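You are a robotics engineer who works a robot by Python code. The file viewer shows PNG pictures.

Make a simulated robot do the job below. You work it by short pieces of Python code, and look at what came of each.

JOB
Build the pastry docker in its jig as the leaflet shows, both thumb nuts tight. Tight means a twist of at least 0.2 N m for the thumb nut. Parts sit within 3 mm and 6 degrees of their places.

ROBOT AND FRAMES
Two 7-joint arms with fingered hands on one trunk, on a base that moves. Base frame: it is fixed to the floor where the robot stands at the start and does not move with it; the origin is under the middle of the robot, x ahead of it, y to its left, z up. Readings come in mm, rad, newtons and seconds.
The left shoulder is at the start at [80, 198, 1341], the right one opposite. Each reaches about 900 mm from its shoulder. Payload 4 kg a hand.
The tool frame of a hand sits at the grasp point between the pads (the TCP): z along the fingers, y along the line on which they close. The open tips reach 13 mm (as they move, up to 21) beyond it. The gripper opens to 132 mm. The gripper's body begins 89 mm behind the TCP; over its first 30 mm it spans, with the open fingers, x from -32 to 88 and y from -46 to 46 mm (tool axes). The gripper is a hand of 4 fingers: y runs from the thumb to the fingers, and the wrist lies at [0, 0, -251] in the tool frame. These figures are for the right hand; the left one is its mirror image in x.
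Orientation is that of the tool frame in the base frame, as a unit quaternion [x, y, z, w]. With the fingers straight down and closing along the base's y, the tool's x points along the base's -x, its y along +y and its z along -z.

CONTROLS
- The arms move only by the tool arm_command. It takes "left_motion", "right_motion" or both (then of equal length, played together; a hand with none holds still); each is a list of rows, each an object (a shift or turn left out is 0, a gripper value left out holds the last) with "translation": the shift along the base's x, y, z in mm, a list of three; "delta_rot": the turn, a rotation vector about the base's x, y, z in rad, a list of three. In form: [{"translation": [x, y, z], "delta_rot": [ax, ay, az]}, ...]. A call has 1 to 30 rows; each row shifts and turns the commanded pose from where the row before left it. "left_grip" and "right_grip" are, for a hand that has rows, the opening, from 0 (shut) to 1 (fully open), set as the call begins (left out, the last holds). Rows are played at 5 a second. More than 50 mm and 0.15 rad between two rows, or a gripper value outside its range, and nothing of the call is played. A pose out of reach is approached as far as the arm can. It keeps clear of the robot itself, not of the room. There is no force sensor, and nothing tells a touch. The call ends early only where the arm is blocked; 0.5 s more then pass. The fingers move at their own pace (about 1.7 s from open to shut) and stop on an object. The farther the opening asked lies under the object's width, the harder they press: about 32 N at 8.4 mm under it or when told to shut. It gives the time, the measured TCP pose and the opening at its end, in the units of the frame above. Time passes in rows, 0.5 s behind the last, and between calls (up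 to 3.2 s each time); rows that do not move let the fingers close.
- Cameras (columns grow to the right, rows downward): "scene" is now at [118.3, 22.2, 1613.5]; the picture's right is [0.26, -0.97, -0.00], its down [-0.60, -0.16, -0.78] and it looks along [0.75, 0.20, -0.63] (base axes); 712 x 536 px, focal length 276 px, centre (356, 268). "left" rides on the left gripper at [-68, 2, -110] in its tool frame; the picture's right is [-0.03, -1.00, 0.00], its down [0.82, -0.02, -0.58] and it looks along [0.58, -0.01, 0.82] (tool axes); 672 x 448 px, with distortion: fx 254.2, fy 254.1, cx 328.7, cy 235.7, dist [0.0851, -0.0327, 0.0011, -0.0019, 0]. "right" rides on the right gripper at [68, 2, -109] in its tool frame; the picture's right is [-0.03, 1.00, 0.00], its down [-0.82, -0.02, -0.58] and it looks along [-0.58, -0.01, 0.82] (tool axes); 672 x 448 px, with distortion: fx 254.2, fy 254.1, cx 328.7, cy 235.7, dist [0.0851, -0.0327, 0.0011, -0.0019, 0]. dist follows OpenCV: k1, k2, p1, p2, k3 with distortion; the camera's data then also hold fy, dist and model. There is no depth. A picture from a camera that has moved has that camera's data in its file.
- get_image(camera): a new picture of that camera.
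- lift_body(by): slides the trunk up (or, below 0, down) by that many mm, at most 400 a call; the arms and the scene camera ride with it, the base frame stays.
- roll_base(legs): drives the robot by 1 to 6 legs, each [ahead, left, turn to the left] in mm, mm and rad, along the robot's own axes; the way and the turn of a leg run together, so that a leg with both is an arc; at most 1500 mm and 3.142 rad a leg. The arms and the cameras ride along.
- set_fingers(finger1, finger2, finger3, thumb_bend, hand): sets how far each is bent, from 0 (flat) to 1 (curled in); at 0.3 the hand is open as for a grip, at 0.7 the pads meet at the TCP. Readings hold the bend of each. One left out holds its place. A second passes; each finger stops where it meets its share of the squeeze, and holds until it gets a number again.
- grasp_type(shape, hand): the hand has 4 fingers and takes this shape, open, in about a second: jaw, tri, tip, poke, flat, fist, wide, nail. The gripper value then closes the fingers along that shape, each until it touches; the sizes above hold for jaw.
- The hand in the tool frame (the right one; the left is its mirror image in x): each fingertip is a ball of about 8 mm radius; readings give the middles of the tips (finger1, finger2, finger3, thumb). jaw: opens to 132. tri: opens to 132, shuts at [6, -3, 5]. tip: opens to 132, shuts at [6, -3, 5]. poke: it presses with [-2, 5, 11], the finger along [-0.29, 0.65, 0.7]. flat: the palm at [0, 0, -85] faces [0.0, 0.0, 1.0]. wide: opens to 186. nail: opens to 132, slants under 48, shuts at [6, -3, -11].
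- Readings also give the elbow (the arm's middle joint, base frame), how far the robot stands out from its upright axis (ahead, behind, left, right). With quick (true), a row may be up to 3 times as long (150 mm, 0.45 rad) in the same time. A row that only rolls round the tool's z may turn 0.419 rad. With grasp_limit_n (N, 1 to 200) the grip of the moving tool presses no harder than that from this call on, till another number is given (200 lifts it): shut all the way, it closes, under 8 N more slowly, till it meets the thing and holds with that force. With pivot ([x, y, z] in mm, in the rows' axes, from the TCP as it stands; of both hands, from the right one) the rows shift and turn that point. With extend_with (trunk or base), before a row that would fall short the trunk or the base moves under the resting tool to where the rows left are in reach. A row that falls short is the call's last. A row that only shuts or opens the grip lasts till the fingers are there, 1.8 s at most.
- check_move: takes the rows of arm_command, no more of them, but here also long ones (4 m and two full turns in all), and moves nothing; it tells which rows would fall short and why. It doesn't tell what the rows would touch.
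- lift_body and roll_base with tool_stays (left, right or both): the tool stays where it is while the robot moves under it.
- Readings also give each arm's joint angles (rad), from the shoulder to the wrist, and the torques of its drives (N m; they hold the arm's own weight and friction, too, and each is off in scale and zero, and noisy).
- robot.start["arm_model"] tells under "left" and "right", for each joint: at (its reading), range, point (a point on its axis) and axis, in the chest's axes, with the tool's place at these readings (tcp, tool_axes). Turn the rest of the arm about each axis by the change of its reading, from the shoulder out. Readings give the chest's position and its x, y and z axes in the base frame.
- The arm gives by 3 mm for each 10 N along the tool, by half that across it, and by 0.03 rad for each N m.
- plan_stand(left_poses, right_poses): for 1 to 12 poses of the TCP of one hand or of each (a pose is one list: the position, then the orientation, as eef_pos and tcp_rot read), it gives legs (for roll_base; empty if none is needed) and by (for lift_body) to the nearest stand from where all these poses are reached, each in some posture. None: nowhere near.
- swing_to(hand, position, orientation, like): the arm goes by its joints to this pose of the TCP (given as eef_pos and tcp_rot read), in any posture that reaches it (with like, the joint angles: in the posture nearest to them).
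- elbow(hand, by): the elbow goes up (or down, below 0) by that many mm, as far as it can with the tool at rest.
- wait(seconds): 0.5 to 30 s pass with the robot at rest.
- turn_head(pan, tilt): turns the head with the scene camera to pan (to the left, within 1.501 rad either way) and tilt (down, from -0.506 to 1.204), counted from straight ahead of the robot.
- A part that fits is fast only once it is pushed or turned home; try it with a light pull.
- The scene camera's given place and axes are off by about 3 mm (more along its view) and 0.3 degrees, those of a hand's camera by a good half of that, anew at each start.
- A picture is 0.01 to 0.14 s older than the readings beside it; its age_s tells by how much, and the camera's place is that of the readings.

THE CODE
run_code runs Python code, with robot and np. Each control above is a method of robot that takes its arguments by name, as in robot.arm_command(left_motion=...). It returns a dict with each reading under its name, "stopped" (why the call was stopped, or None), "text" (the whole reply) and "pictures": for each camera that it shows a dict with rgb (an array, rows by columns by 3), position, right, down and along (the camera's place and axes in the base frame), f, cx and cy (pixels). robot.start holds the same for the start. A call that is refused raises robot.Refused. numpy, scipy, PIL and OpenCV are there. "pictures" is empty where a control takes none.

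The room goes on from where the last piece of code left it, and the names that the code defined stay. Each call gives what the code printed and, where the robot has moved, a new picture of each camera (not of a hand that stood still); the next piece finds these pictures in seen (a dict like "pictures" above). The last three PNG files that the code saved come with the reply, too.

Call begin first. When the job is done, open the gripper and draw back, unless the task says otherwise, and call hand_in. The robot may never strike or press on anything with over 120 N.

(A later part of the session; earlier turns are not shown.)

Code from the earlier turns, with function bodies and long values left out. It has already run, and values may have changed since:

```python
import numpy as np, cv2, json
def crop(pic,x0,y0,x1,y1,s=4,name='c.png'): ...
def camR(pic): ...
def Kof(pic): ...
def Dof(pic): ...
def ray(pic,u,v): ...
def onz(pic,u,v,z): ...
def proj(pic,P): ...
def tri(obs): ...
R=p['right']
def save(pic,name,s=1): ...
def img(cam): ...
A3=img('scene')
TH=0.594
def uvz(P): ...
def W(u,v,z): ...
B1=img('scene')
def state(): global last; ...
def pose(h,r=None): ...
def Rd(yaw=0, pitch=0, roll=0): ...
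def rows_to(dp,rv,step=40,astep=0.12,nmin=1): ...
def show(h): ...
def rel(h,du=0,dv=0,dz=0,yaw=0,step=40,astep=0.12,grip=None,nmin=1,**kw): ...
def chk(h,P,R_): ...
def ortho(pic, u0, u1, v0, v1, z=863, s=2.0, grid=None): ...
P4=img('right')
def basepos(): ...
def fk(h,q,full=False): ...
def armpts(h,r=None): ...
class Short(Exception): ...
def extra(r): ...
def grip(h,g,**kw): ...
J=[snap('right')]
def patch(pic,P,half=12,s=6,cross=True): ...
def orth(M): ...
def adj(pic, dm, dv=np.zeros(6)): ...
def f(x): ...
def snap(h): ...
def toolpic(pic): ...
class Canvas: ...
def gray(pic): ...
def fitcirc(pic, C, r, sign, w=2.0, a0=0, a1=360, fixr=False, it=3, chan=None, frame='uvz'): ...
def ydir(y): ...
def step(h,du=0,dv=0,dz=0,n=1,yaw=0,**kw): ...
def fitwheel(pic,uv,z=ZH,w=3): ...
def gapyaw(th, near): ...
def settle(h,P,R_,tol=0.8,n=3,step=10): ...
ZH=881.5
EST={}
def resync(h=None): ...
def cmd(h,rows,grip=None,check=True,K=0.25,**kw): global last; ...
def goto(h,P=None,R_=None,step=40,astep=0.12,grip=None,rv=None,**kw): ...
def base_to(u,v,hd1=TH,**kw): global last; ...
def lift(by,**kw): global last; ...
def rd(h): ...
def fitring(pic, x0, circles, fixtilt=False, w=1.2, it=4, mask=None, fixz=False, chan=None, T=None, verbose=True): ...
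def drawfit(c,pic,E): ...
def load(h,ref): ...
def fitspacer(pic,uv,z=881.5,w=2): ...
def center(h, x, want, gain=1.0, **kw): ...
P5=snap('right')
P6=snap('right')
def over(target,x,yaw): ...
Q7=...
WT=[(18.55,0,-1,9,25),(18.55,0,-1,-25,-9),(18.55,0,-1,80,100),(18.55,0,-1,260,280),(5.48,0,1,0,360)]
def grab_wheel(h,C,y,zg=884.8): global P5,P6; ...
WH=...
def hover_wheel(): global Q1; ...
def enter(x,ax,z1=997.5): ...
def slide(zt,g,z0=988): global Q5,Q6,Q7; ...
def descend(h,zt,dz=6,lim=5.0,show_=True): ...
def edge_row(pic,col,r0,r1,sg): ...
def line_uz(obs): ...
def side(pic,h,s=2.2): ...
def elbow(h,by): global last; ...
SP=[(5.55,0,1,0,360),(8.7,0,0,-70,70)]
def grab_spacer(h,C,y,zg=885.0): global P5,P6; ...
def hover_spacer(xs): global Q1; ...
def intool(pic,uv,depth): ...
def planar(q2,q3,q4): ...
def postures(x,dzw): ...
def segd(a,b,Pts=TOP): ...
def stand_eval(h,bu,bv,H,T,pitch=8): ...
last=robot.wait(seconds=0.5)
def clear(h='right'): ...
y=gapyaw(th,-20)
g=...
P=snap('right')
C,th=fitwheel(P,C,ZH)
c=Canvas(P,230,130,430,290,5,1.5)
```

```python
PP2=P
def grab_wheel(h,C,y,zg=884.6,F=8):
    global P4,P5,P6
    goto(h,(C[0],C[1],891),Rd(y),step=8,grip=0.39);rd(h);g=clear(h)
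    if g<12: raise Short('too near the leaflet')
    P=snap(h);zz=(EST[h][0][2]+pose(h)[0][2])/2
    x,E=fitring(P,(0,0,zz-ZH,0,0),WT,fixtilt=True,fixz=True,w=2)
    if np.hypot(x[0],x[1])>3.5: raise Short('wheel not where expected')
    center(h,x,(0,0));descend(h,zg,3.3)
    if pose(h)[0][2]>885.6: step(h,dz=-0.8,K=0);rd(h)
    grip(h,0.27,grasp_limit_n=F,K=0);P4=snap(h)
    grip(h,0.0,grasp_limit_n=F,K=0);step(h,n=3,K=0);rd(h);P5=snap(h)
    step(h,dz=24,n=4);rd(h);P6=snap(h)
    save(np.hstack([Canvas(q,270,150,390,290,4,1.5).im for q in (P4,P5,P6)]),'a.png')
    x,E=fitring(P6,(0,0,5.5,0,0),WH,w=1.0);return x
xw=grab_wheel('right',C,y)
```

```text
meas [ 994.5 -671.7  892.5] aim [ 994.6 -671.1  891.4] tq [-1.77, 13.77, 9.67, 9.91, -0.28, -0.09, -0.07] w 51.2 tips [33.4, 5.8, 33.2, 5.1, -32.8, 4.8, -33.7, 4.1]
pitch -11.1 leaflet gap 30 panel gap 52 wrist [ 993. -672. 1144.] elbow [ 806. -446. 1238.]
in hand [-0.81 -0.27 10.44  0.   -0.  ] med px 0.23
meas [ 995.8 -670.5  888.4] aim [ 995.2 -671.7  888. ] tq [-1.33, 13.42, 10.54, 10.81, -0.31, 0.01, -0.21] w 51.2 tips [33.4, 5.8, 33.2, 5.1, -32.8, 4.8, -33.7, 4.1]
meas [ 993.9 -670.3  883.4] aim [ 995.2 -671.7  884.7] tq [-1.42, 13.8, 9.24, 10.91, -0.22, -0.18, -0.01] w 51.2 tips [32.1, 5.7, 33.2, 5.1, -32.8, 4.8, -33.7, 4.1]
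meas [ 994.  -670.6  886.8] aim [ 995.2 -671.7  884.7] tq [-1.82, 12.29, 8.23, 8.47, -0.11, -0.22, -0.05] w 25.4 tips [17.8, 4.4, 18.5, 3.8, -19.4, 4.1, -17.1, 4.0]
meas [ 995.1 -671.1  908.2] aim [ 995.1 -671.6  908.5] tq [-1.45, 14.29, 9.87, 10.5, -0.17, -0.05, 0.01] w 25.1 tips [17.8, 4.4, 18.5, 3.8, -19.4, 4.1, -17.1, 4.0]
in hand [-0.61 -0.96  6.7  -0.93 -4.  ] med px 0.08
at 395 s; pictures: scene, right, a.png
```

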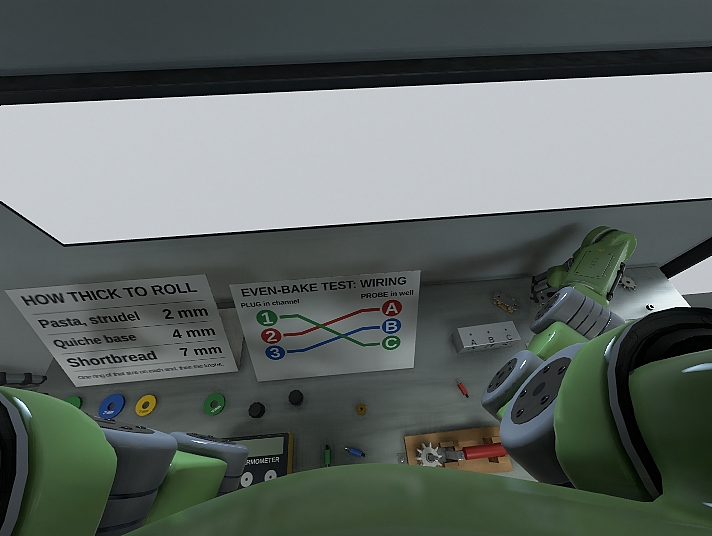

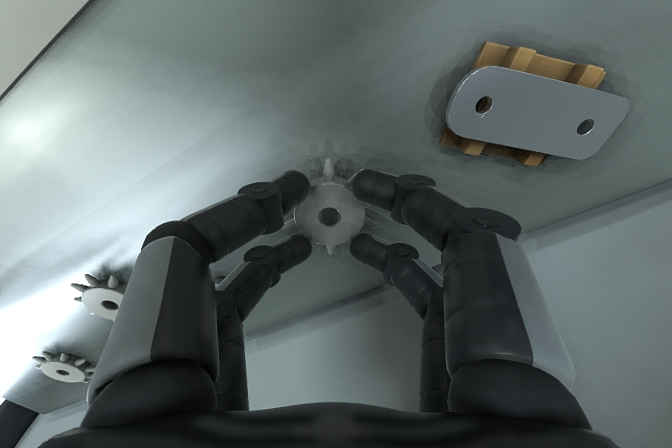

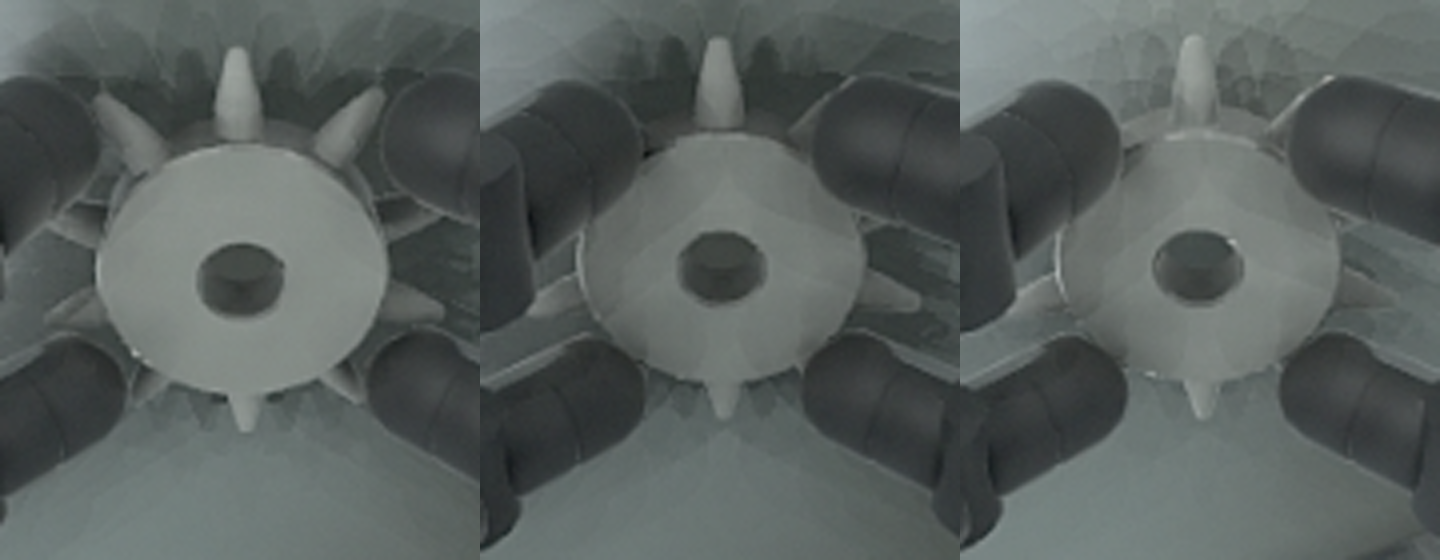

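```python
goto('right',(982,-668,960),Rd(y),step=15);clear()
goto('right',(975,-580,1000),Rd(y),step=20);clear()
goto('right',(970,-470,1050),Rd(-30),step=20);clear();rd('right')
base_to(205,-60);show('right')
base_to(200,-200);show('right')
if last['trunk travel left (down, up)'][1]>8: lift(last['trunk travel left (down, up)'][1])
goto('right',(660,-450,1055),Rd(-60),step=25)
xw=hover_wheel()
```

```text
pitch 1.5 leaflet gap 45 panel gap 30 wrist [ 981. -665. 1212.] elbow [ 787. -427. 1240.]
pitch 9.1 leaflet gap 89 panel gap 36 wrist [ 974. -581. 1252.] elbow [ 756. -364. 1239.]
pitch 20.9 leaflet gap 149 panel gap 41 wrist [ 969. -469. 1302.] elbow [ 720. -304. 1226.]
meas [ 969.8 -470.  1050.1] aim [ 969.9 -470.  1050. ] tq [-0.59, 6.75, 10.51, 10.97, -0.15, -0.03, -0.1] w 22.5 tips [17.2, 4.9, 16.8, 4.0, -18.4, 4.4, -17.1, 4.0]
base [206.242 -60.008   0.596]
right uvz [ 605.9 -466.4 1050.2] yaw -29.8 zax [-0.004  0.    -1.   ] grip 22.4 q [0.593, -0.518, 1.634, 0.819, 2.145, 2.515, 0.511] chest [ 209.  -58. 1415.]
base [ 201.15  -196.908    0.604]
right uvz [ 601.7 -608.7 1050. ] yaw -29.8 zax [-0.003 -0.001 -1.   ] grip 22.4 q [0.593, -0.518, 1.634, 0.819, 2.145, 2.515, 0.51] chest [ 204. -201. 1414.]
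  off the aim by [4.1 0.5 1.1] [-0.003  0.005  0.002]
meas [ 637.2 -264.5 1029.5] aim [ 635.8 -263.  1030. ] tq [-1.52, 6.64, 9.2, 10.65, -0.08, -0.08, -0.08] w 22.9 tips [16.9, 4.3, 16.8, 4.0, -17.8, 5.2, -17.1, 4.0]
in hand [-0.98 -1.1   7.2  -1.33 -4.21] med px 0.16
at 413 s; pictures: scene, right, left, a.png
```

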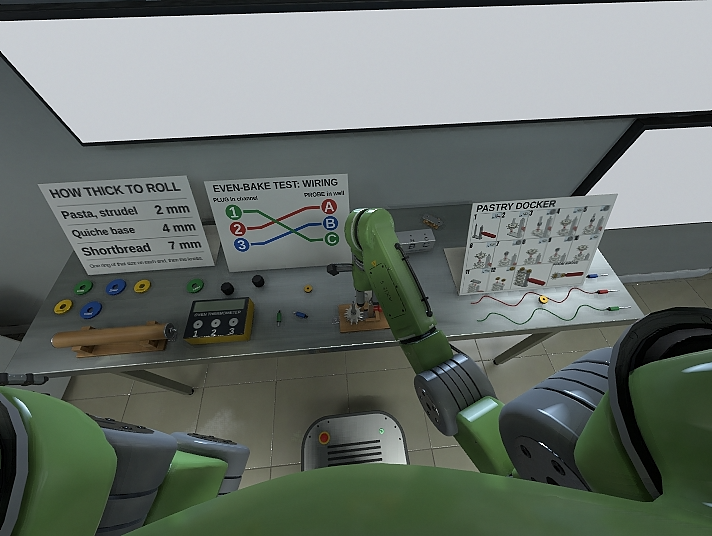

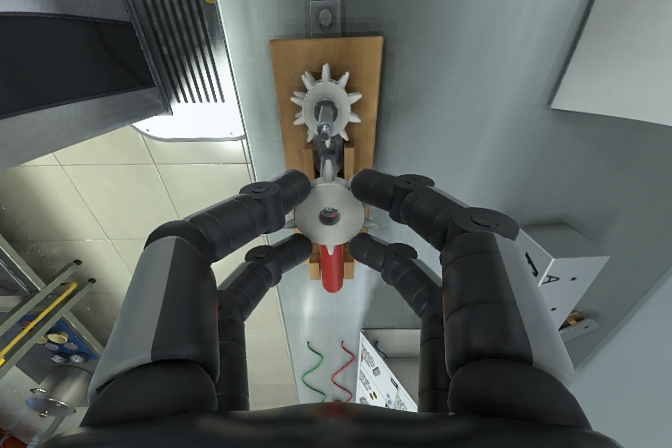

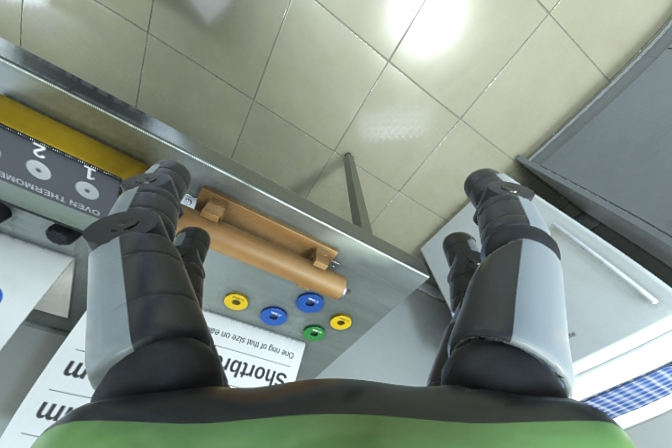

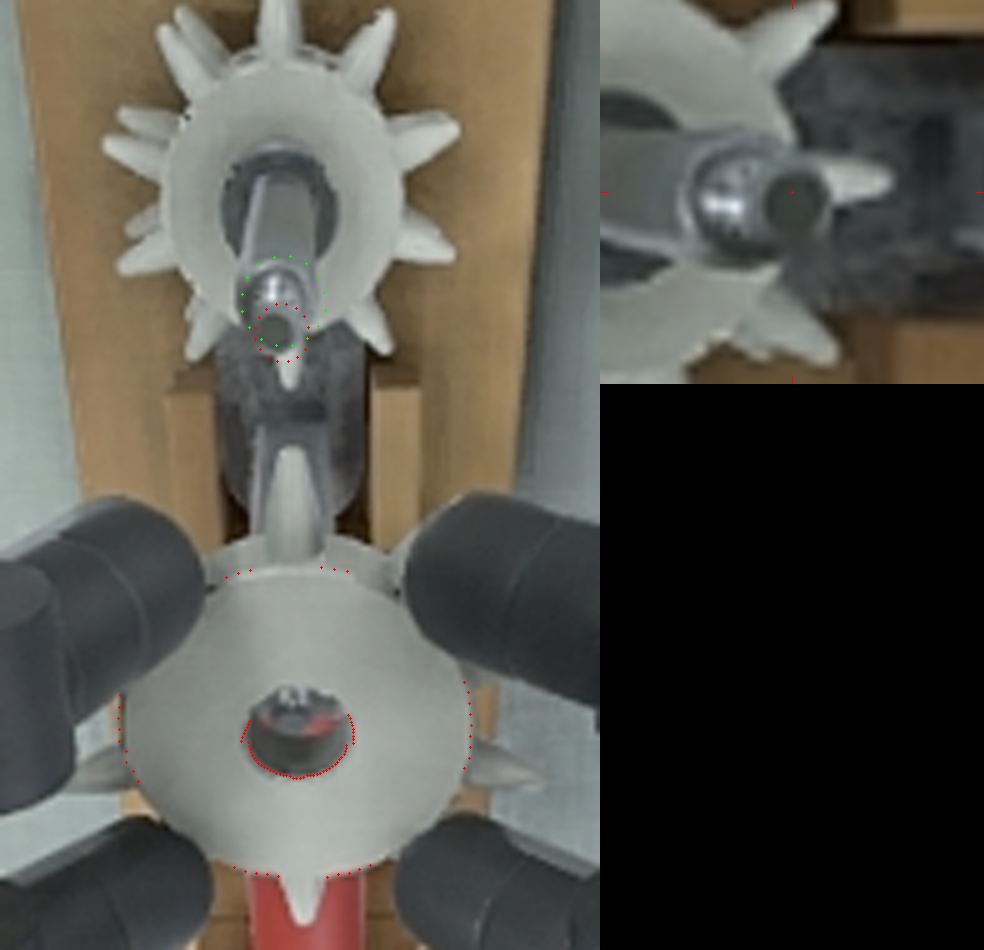

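```python
ok,ims=enter((-0.3,-1.0),(634.4,-232.9),997)
save(np.hstack([Canvas(q,300,180,360,255,10,1.5).im for q in ims]),'a.png')
```

```text
meas [ 636.5 -232.7 1017. ] aim [ 635.7 -232.6 1016.3] tq [-0.75, 8.09, 9.73, 10.67, -0.14, -0.01, -0.19] w 22.9 tips [16.9, 4.3, 16.8, 4.0, -17.8, 5.2, -17.1, 4.0]
meas [ 636.6 -232.4 1010.3] aim [ 635.7 -232.5 1010.8] tq [-1.26, 6.9, 9.75, 11.54, -0.03, -0.07, -0.04] w 22.9 tips [16.9, 4.3, 16.8, 4.0, -17.8, 5.2, -17.1, 4.0]
meas [ 634.6 -230.8 1007.3] aim [ 635.7 -232.5 1007.3] tq [-1.43, 7.28, 8.93, 11.72, -0.04, -0.08, -0.1] w 22.9 tips [16.9, 4.3, 16.8, 4.0, -17.8, 5.2, -17.1, 4.0]
meas [ 635.  -232.4 1002.7] aim [ 635.7 -232.5 1003.8] tq [-1.22, 7.12, 9.55, 11.6, -0.02, -0.15, -0.01] w 22.9 tips [16.9, 4.3, 16.8, 4.0, -17.8, 5.2, -17.1, 4.0]
meas [ 634.3 -231.6 1001.4] aim [ 635.7 -232.5 1000.3] tq [-0.59, 6.77, 9.16, 10.95, 0.0, -0.09, -0.04] w 22.9 tips [16.9, 4.3, 16.8, 4.0, -17.8, 5.2, -17.1, 4.0]
meas [ 633.5 -232.3  998.4] aim [ 635.7 -232.5 1000. ] tq [-1.23, 7.64, 9.2, 11.94, -0.13, -0.12, -0.07] w 22.9 tips [16.9, 4.3, 16.8, 4.0, -17.8, 5.2, -17.1, 4.0]
meas [ 634.6 -232.3  996.2] aim [ 635.7 -232.5  997. ] tq [-1.28, 7.27, 9.34, 11.7, 0.01, -0.13, -0.01] w 22.9 tips [16.9, 4.3, 16.8, 4.0, -17.8, 5.2, -17.1, 4.0]
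at 418 s; pictures: scene, right, a.png
```

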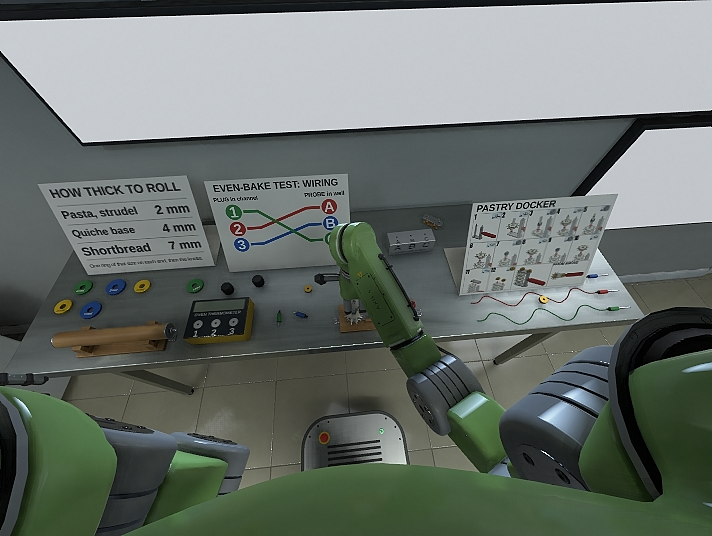

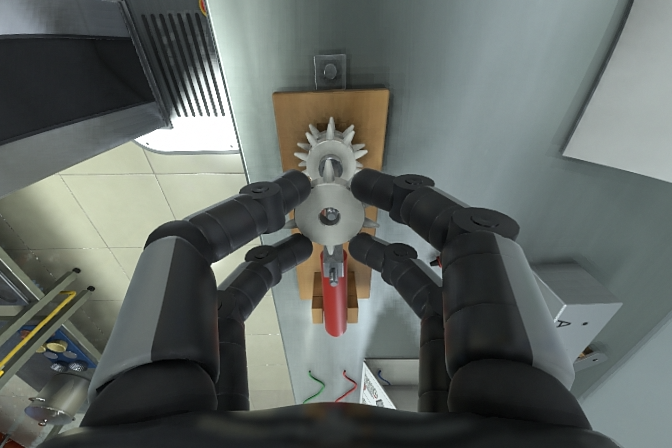

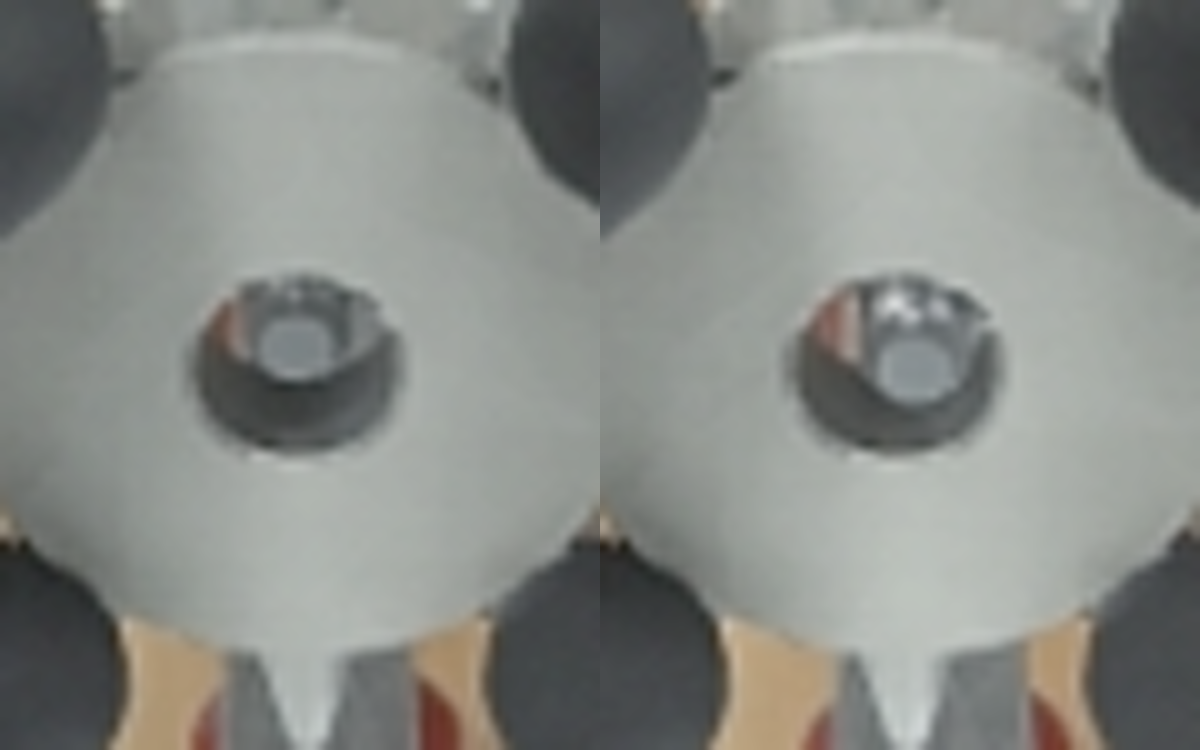

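```python
step('right',du=0.6,K=0)
slide(944.5,0.36)
```

```text
meas [ 636.1 -231.1  986.8] aim [ 636.3 -232.5  988. ] tq [-1.96, 7.17, 9.31, 11.05, -0.11, -0.18, -0.05] w 22.9 tips [16.9, 4.3, 16.8, 4.0, -19.4, 5.0, -17.1, 4.0]
meas [ 635.4 -232.5  976.8] aim [ 636.3 -232.5  979. ] tq [-1.63, 6.7, 9.6, 11.41, -0.06, -0.2, -0.09] w 22.7 tips [16.9, 4.3, 16.8, 4.0, -19.4, 5.0, -17.1, 4.0]
meas [ 635.3 -231.5  943.9] aim [ 636.3 -232.5  944.5] tq [-0.87, 7.58, 8.86, 11.71, -0.09, -0.17, -0.07] w 22.7 tips [16.9, 4.3, 16.8, 4.0, -19.4, 5.0, -17.1, 4.0]
at 428 s; pictures: scene, right, a.png
```

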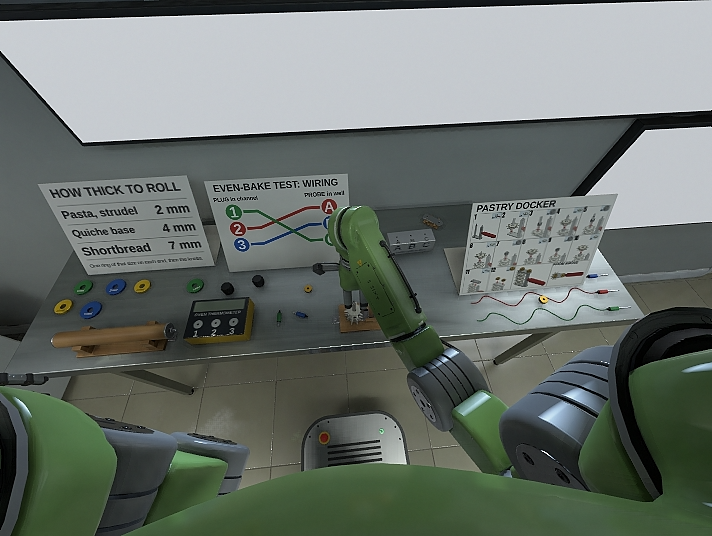

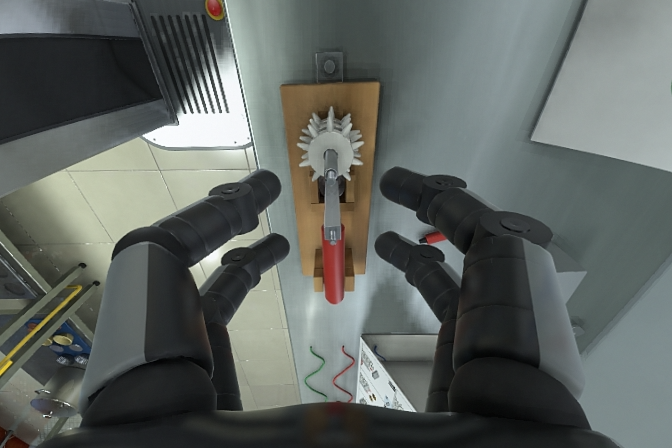

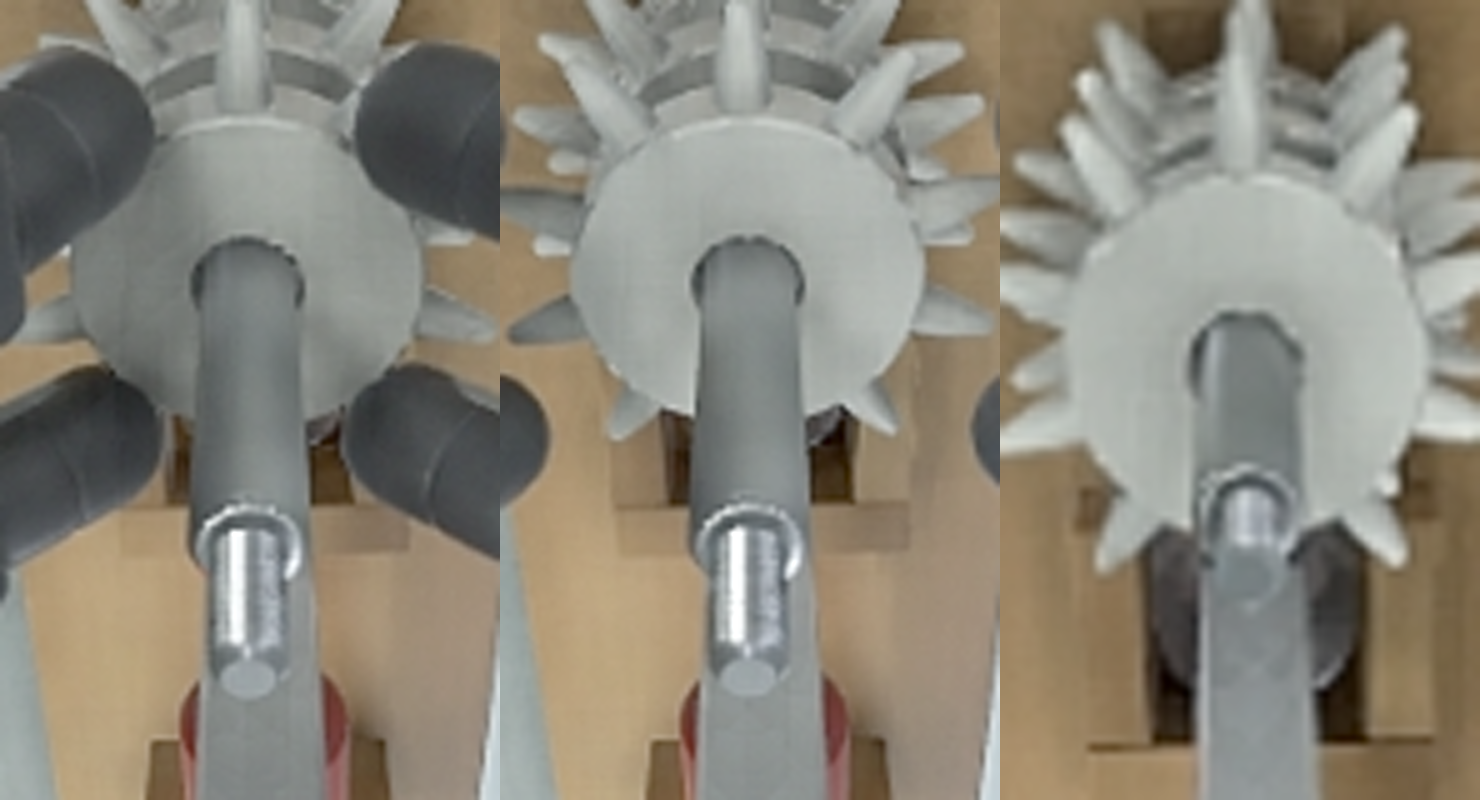

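```python
c=Canvas(B1,430,160,712,460,4,1.3);c.save('a.png')
c2=Canvas(A3,420,60,712,380,3,1.3);c2.save('b.png')
for q in [(600,359),(680,359),(560,358)]: print(uvz(onz(B1,*q,0)))
print('rear leg',uvz(onz(R,318,255,0)),'front leg',uvz(onz(R,271,205,0)))
```

```text
[ 1076.493 -2120.891     0.   ]
[ 1081.548 -2630.093     0.   ]
[ 1080.913 -1869.904     0.   ]
rear leg [ 1030.173 -1073.868     0.   ] front leg [  636.416 -1070.582     0.   ]
at 428 s; pictures: a.png, b.png
```

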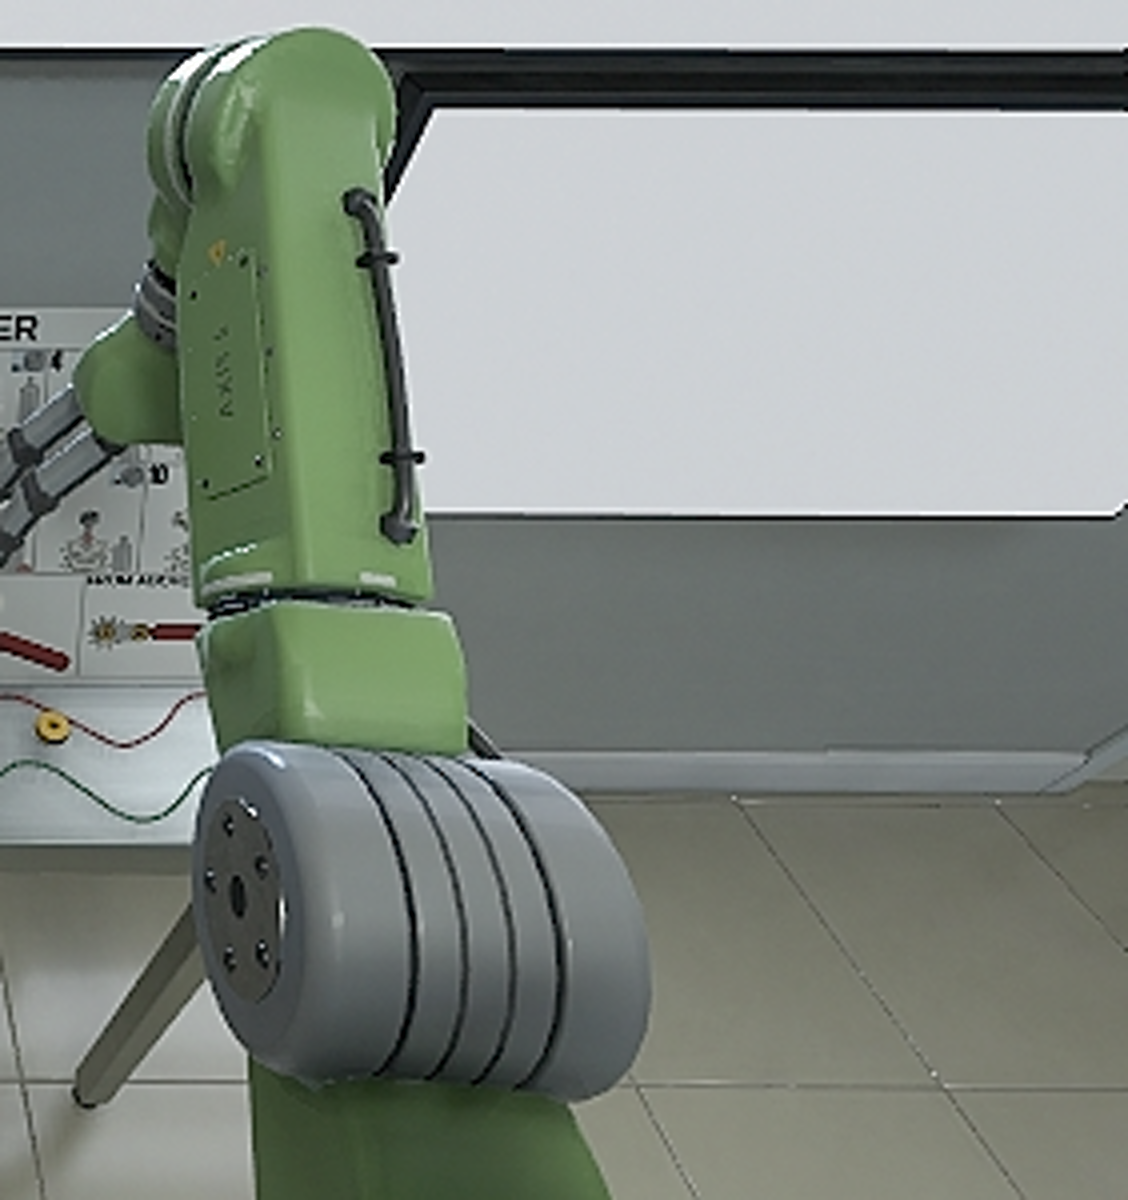

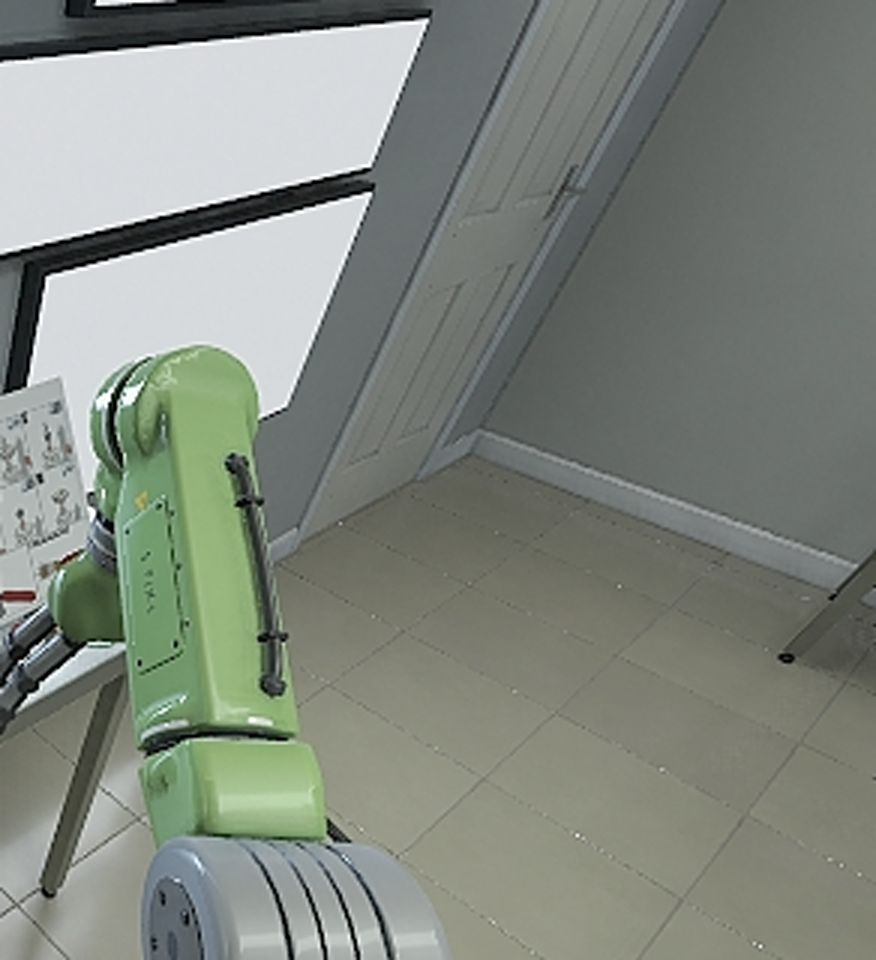

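```python
def drive(pts):
    # pts: (u,v,H deg); each leg is a pure shift or a pure turn
    global last
    u0,v0,hd=basepos();legs=[]
    for u,v,H in pts:
        h1=TH+np.radians(H);d=W(u-u0,v-v0,0);c,s_=np.cos(hd),np.sin(hd)
        if np.linalg.norm(d)>3: legs.append([c*d[0]+s_*d[1],-s_*d[0]+c*d[1],0])
        if abs(h1-hd)>0.02: legs.append([0,0,h1-hd]);hd=h1
        u0,v0=u,v
    last=robot.roll_base(legs=legs)
    e=extra(last)
    if e: print('NOTE',e)
    if last['stopped']: print('STOPPED',last['stopped'])
    st=last['stopped'];last=robot.wait(seconds=0.5);resync();b=basepos();print('base %.0f %.0f H %.1f t %.0f'%(b[0],b[1],np.degrees(b[2]-TH),last['t']))
    if st: raise Short(st)
def topup():
    if last['trunk travel left (down, up)'][1]>8: lift(last['trunk travel left (down, up)'][1])
goto('right',(640,-330,1050),Rd(-45),grip=0.21)
goto('right',(635,-430,1050),Rd(0))
drive([(200,-1620,0)]);drive([(200,-1620,90)]);show('right');show('left')
drive([(700,-1620,90)]);show('right');show('left');topup()
```

```text
base 206 -1599 H 1.1 t 439
base 202 -1621 H 90.5 t 444
right uvz [  433.3 -1186.6  1050. ] yaw 89.7 zax [ 0.001 -0.002 -1.   ] grip 28.0 q [0.099, -0.639, 1.55, 1.042, 2.117, 2.553, 0.454] chest [  202. -1617.  1430.]
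left uvz [ -430.3 -1409.5  1123.5] yaw -60.3 zax [ 0.001  0.001 -1.   ] grip 131.8 q [1.279, -0.072, 1.681, 0.312, 0.972, -2.484, -1.365] chest [  202. -1617.  1430.]
base 698 -1618 H 90.1 t 448
right uvz [  928.5 -1186.9  1050.4] yaw 89.6 zax [ 0.001 -0.002 -1.   ] grip 28.0 q [0.099, -0.639, 1.55, 1.042, 2.117, 2.553, 0.454] chest [  697. -1618.  1431.]
left uvz [   64.7 -1408.3  1124.5] yaw -60.4 zax [ 0.  0. -1.] grip 131.8 q [1.279, -0.072, 1.679, 0.312, 0.972, -2.484, -1.365] chest [  697. -1618.  1431.]
at 448 s; pictures: scene, right, left
```

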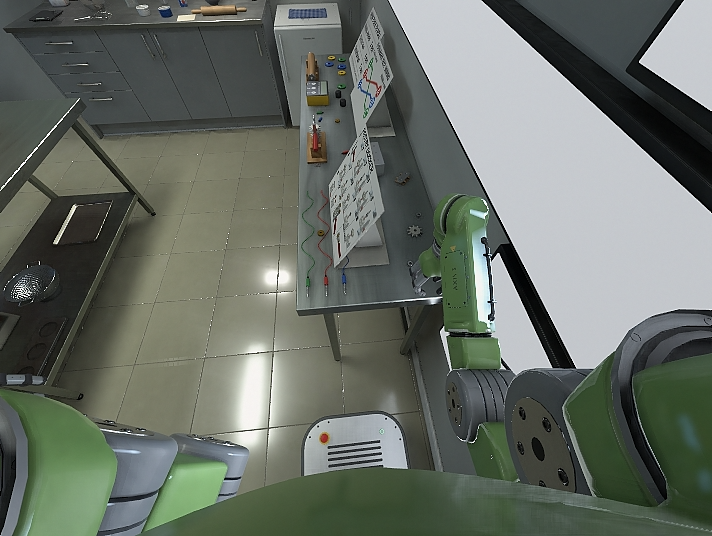

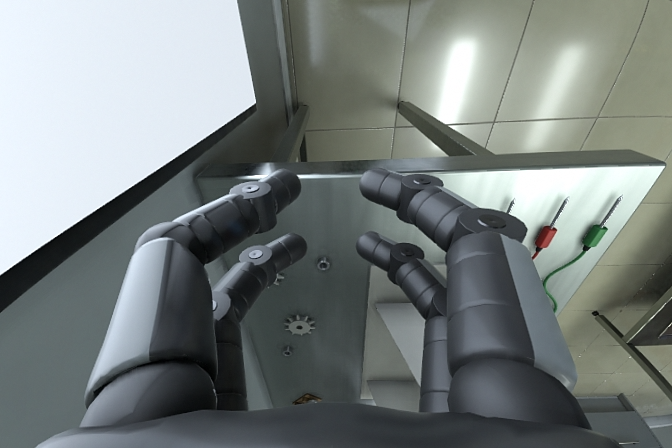

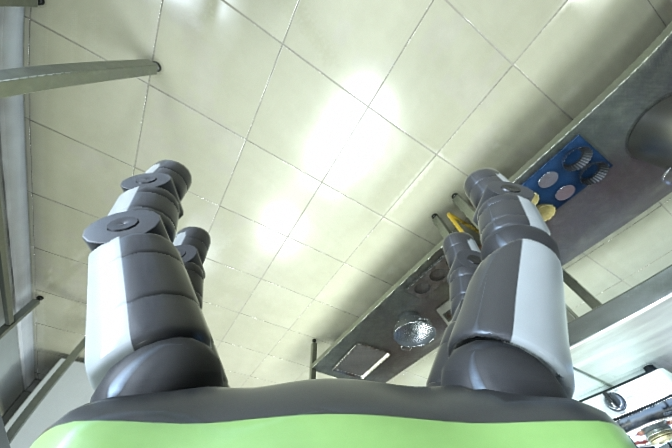

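```python
PE1=snap('right');SE1=img('scene')
drive([(698,-1490,90)]);show('right')
goto('right',(945,-1045,990),Rd(90),step=20);clear()
P=snap('right');PE2=P;C=fitspacer(P,(944,-1008))
save(ortho(P,880,1120,-1100,-740,ZH,3.5,grid=20),'a.png')
```

```text
base 698 -1494 H 90.1 t 450
right uvz [  927.4 -1060.6  1049.7] yaw 89.6 zax [ 0.001 -0.002 -1.   ] grip 28.0 q [0.099, -0.637, 1.55, 1.042, 2.117, 2.553, 0.454] chest [  695. -1489.  1430.]
pitch 16.6 leaflet gap 80 panel gap 67 wrist [  943. -1047.  1244.] elbow [  901. -1347.  1191.]
spacer hole [  943.51 -1007.62   881.5 ] 5.33 0.15 outer [  943.58 -1007.81   881.5 ] 8.71 0.19
at 452 s; pictures: scene, right, left, a.png
```

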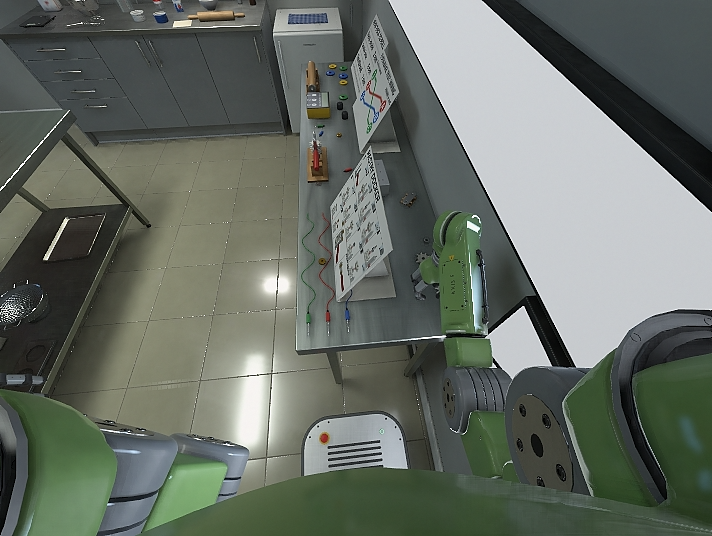

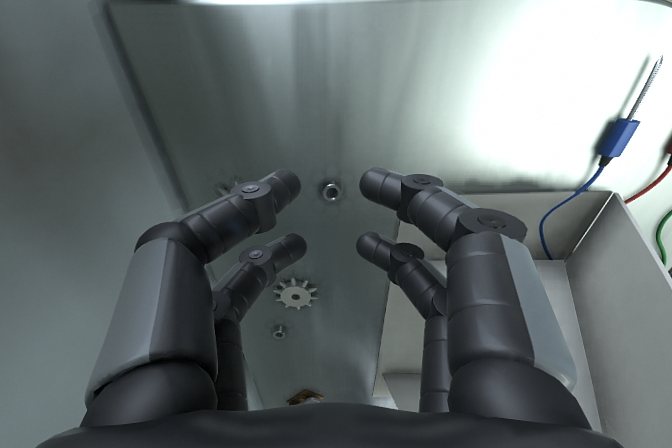

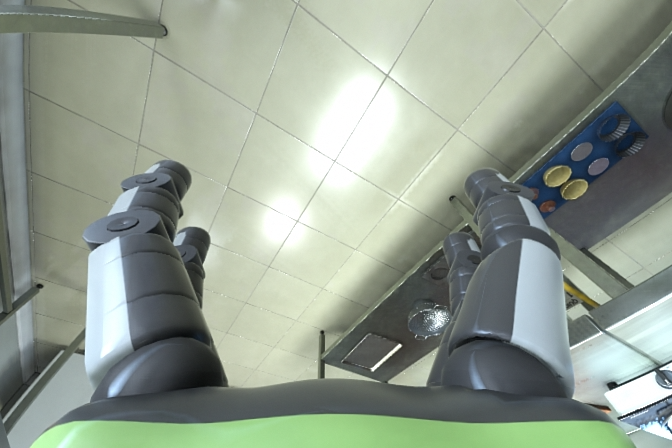

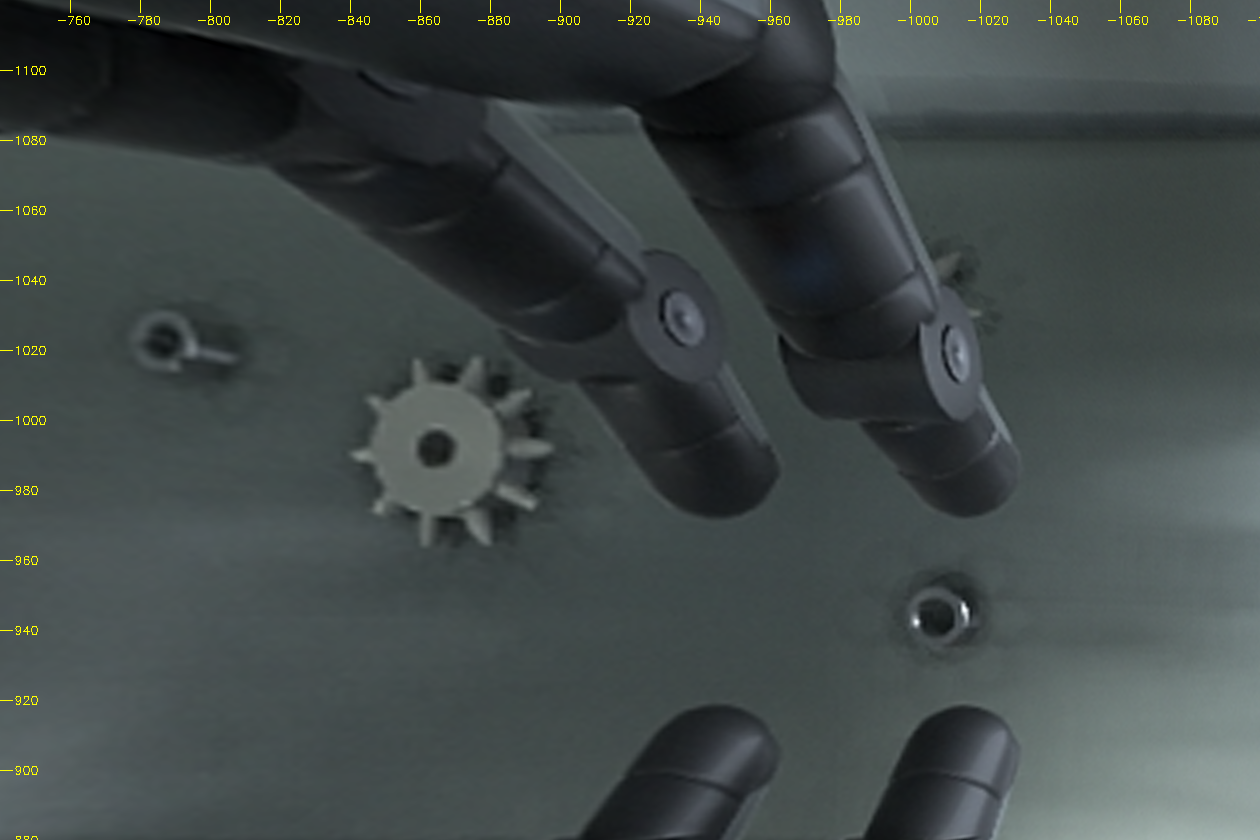

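```python
def grab_spacer(h,C,y,zg=885.0,x0=-17.5):
    global P4,P5,P6
    T0=C-17.5*ydir(y)
    goto(h,(T0[0],T0[1],890),Rd(y),step=8,grip=0.21);rd(h)
    if clear(h)<12: raise Short('too near the leaflet')
    P=snap(h);zz=(EST[h][0][2]+pose(h)[0][2])/2
    x,E=fitring(P,(-18,0,zz-ZH,0,0),SP,fixtilt=True,fixz=True,w=2)
    if np.hypot(x[0]+18,x[1])>3: raise Short('spacer not where expected')
    center(h,x,(x0,0));descend(h,zg,2.6)
    for i in range(2):
        P4=snap(h);x,E=fitring(P4,(-18,0,3.5,0,0),SP,fixtilt=True,fixz=True,w=2)
        if abs(x[0]-x0)>0.8 and i==0: center(h,x,(x0,0))
        else: break
    grip(h,0.0,grasp_limit_n=8,K=0);step(h,n=3,K=0);rd(h);P5=snap(h)
    step(h,dz=20,n=4);rd(h);P6=snap(h)
    save(np.hstack([Canvas(q,295,195,365,285,7,1.5).im for q in (P4,P5,P6)]),'a.png')
    x,E=fitring(P6,(-18,0,3.5,0,0),SP,w=2,fixtilt=True,fixz=True);return x
T0=C-17.5*ydir(90)
goto('right',(T0[0],T0[1],912),Rd(90),step=15);clear()
P=snap('right');C=fitspacer(P,C)
xs=grab_spacer('right',C,90)
```

```text
pitch 6.9 leaflet gap 71 panel gap 80 wrist [  944. -1025.  1163.] elbow [  904. -1330.  1162.]
spacer hole [  944.65 -1007.88   881.5 ] 5.41 0.09 outer [  944.38 -1007.92   881.5 ] 8.84 0.09
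meas [  943.  -1024.9   891.7] aim [  944.2 -1025.2   890.4] tq [-1.57, 6.31, 9.14, 10.99, -0.09, -0.08, 0.03] w 28.0 tips [22.6, 5.2, 21.0, 5.1, -22.1, 4.9, -22.1, 4.9]
pitch 4.3 leaflet gap 71 panel gap 90 wrist [  943. -1027.  1143.] elbow [  903. -1331.  1157.]
in hand [-16.78  -0.1    9.56   0.     0.  ] med px 0.17
meas [  944.8 -1025.2   887.1] aim [  944.5 -1026.1   887.6] tq [-0.93, 6.97, 9.28, 11.64, -0.12, -0.21, 0.0] w 28.0 tips [22.6, 5.2, 21.0, 5.1, -22.1, 4.9, -22.1, 4.9]
meas [  944.3 -1024.5   884.2] aim [  944.5 -1026.1   885. ] tq [-1.22, 6.45, 8.54, 10.51, -0.16, -0.24, -0.09] w 28.0 tips [22.6, 5.2, 21.0, 5.1, -22.1, 4.9, -22.1, 4.9]
in hand [-18.07   0.74   3.5   -0.     0.  ] med px 0.23
meas [  944.9 -1026.1   884.4] aim [  944.5 -1026.1   885. ] tq [-0.86, 6.58, 8.74, 11.37, -0.16, -0.09, -0.06] w 3.9 tips [4.7, 5.2, 11.3, 4.2, -16.3, 4.9, -6.2, 4.6]
meas [  944.6 -1025.6   903.6] aim [  944.5 -1026.    904.7] tq [-2.03, 7.4, 9.55, 11.11, -0.31, -0.01, -0.09] w 3.9 tips [4.7, 5.2, 11.3, 4.2, -16.3, 4.9, -6.2, 4.6]
in hand [-17.71  -2.24   3.5    0.     0.  ] med px 0.18
at 460 s; pictures: scene, right, a.png
```

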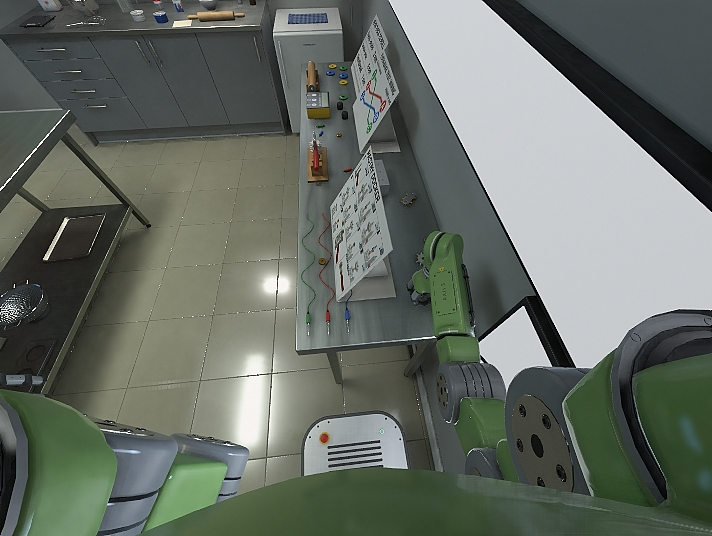

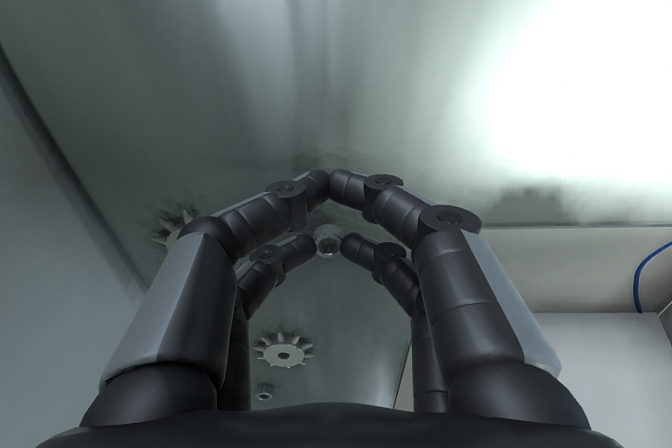

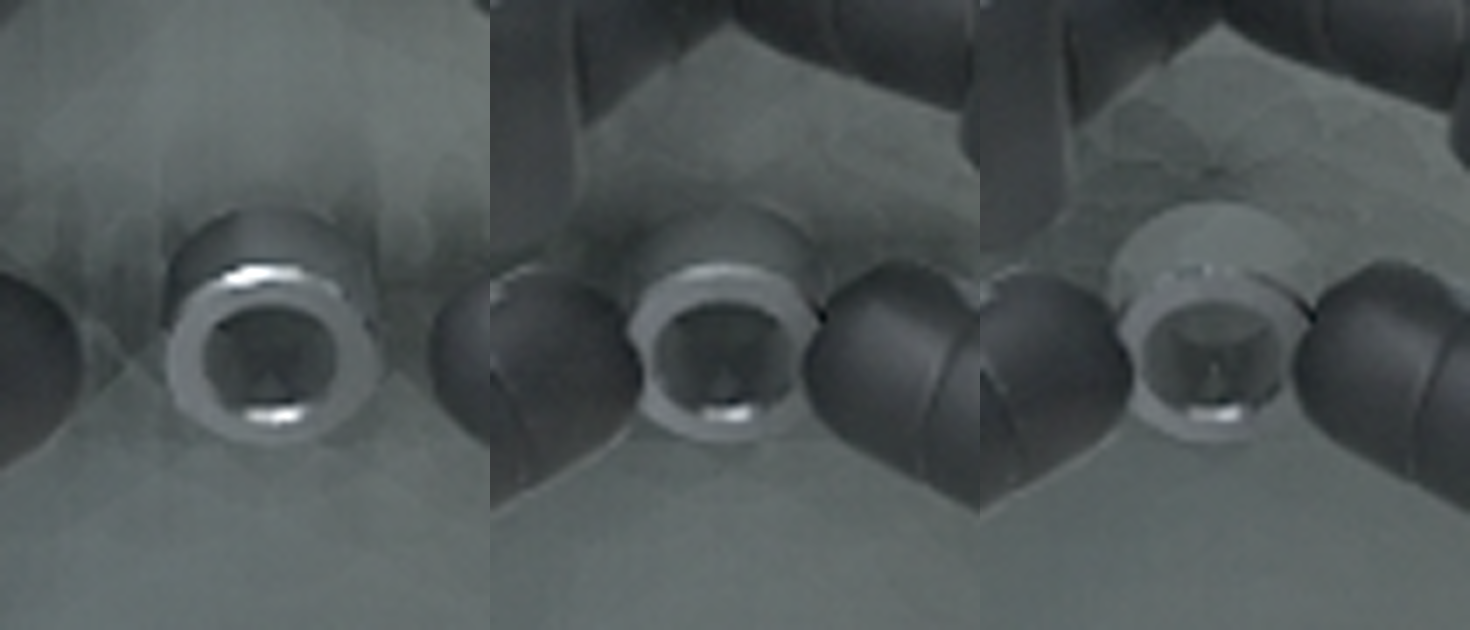

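```python
def home():
    u0,v0,hd=basepos()
    drive([(u0,-1620,90),(200,-1620,90),(200,-1620,0)])
    show('right')
    drive([(200,-200,0)]);topup();show('right')
goto('right',(935,-1055,1050),Rd(90),step=25)
home()
xs=hover_spacer(xs)
```

```text
base 203 -1616 H 2.0 t 471
right uvz [  645.  -1840.1  1050.5] yaw 1.4 zax [ 0.001 -0.002 -1.   ] grip 3.6 q [0.115, -0.599, 1.506, 1.056, 2.1, 2.573, 0.422] chest [  204. -1616.  1432.]
base 226 -215 H -1.9 t 480
right uvz [ 651.9 -469.8 1050.3] yaw -2.3 zax [ 0.  0. -1.] grip 3.6 q [0.115, -0.599, 1.506, 1.056, 2.1, 2.573, 0.422] chest [ 227. -216. 1433.]
meas [ 637.  -214.4 1022.2] aim [ 637.1 -214.9 1022. ] tq [-1.74, 7.19, 9.91, 11.8, -0.04, -0.11, -0.06] w 3.6 tips [4.7, 5.2, 11.3, 4.2, -16.3, 4.9, -6.2, 4.6]
in hand [-18.04  -2.21   3.5    0.    -0.  ] med px 0.23
at 486 s; pictures: scene, right, left, a.png
```

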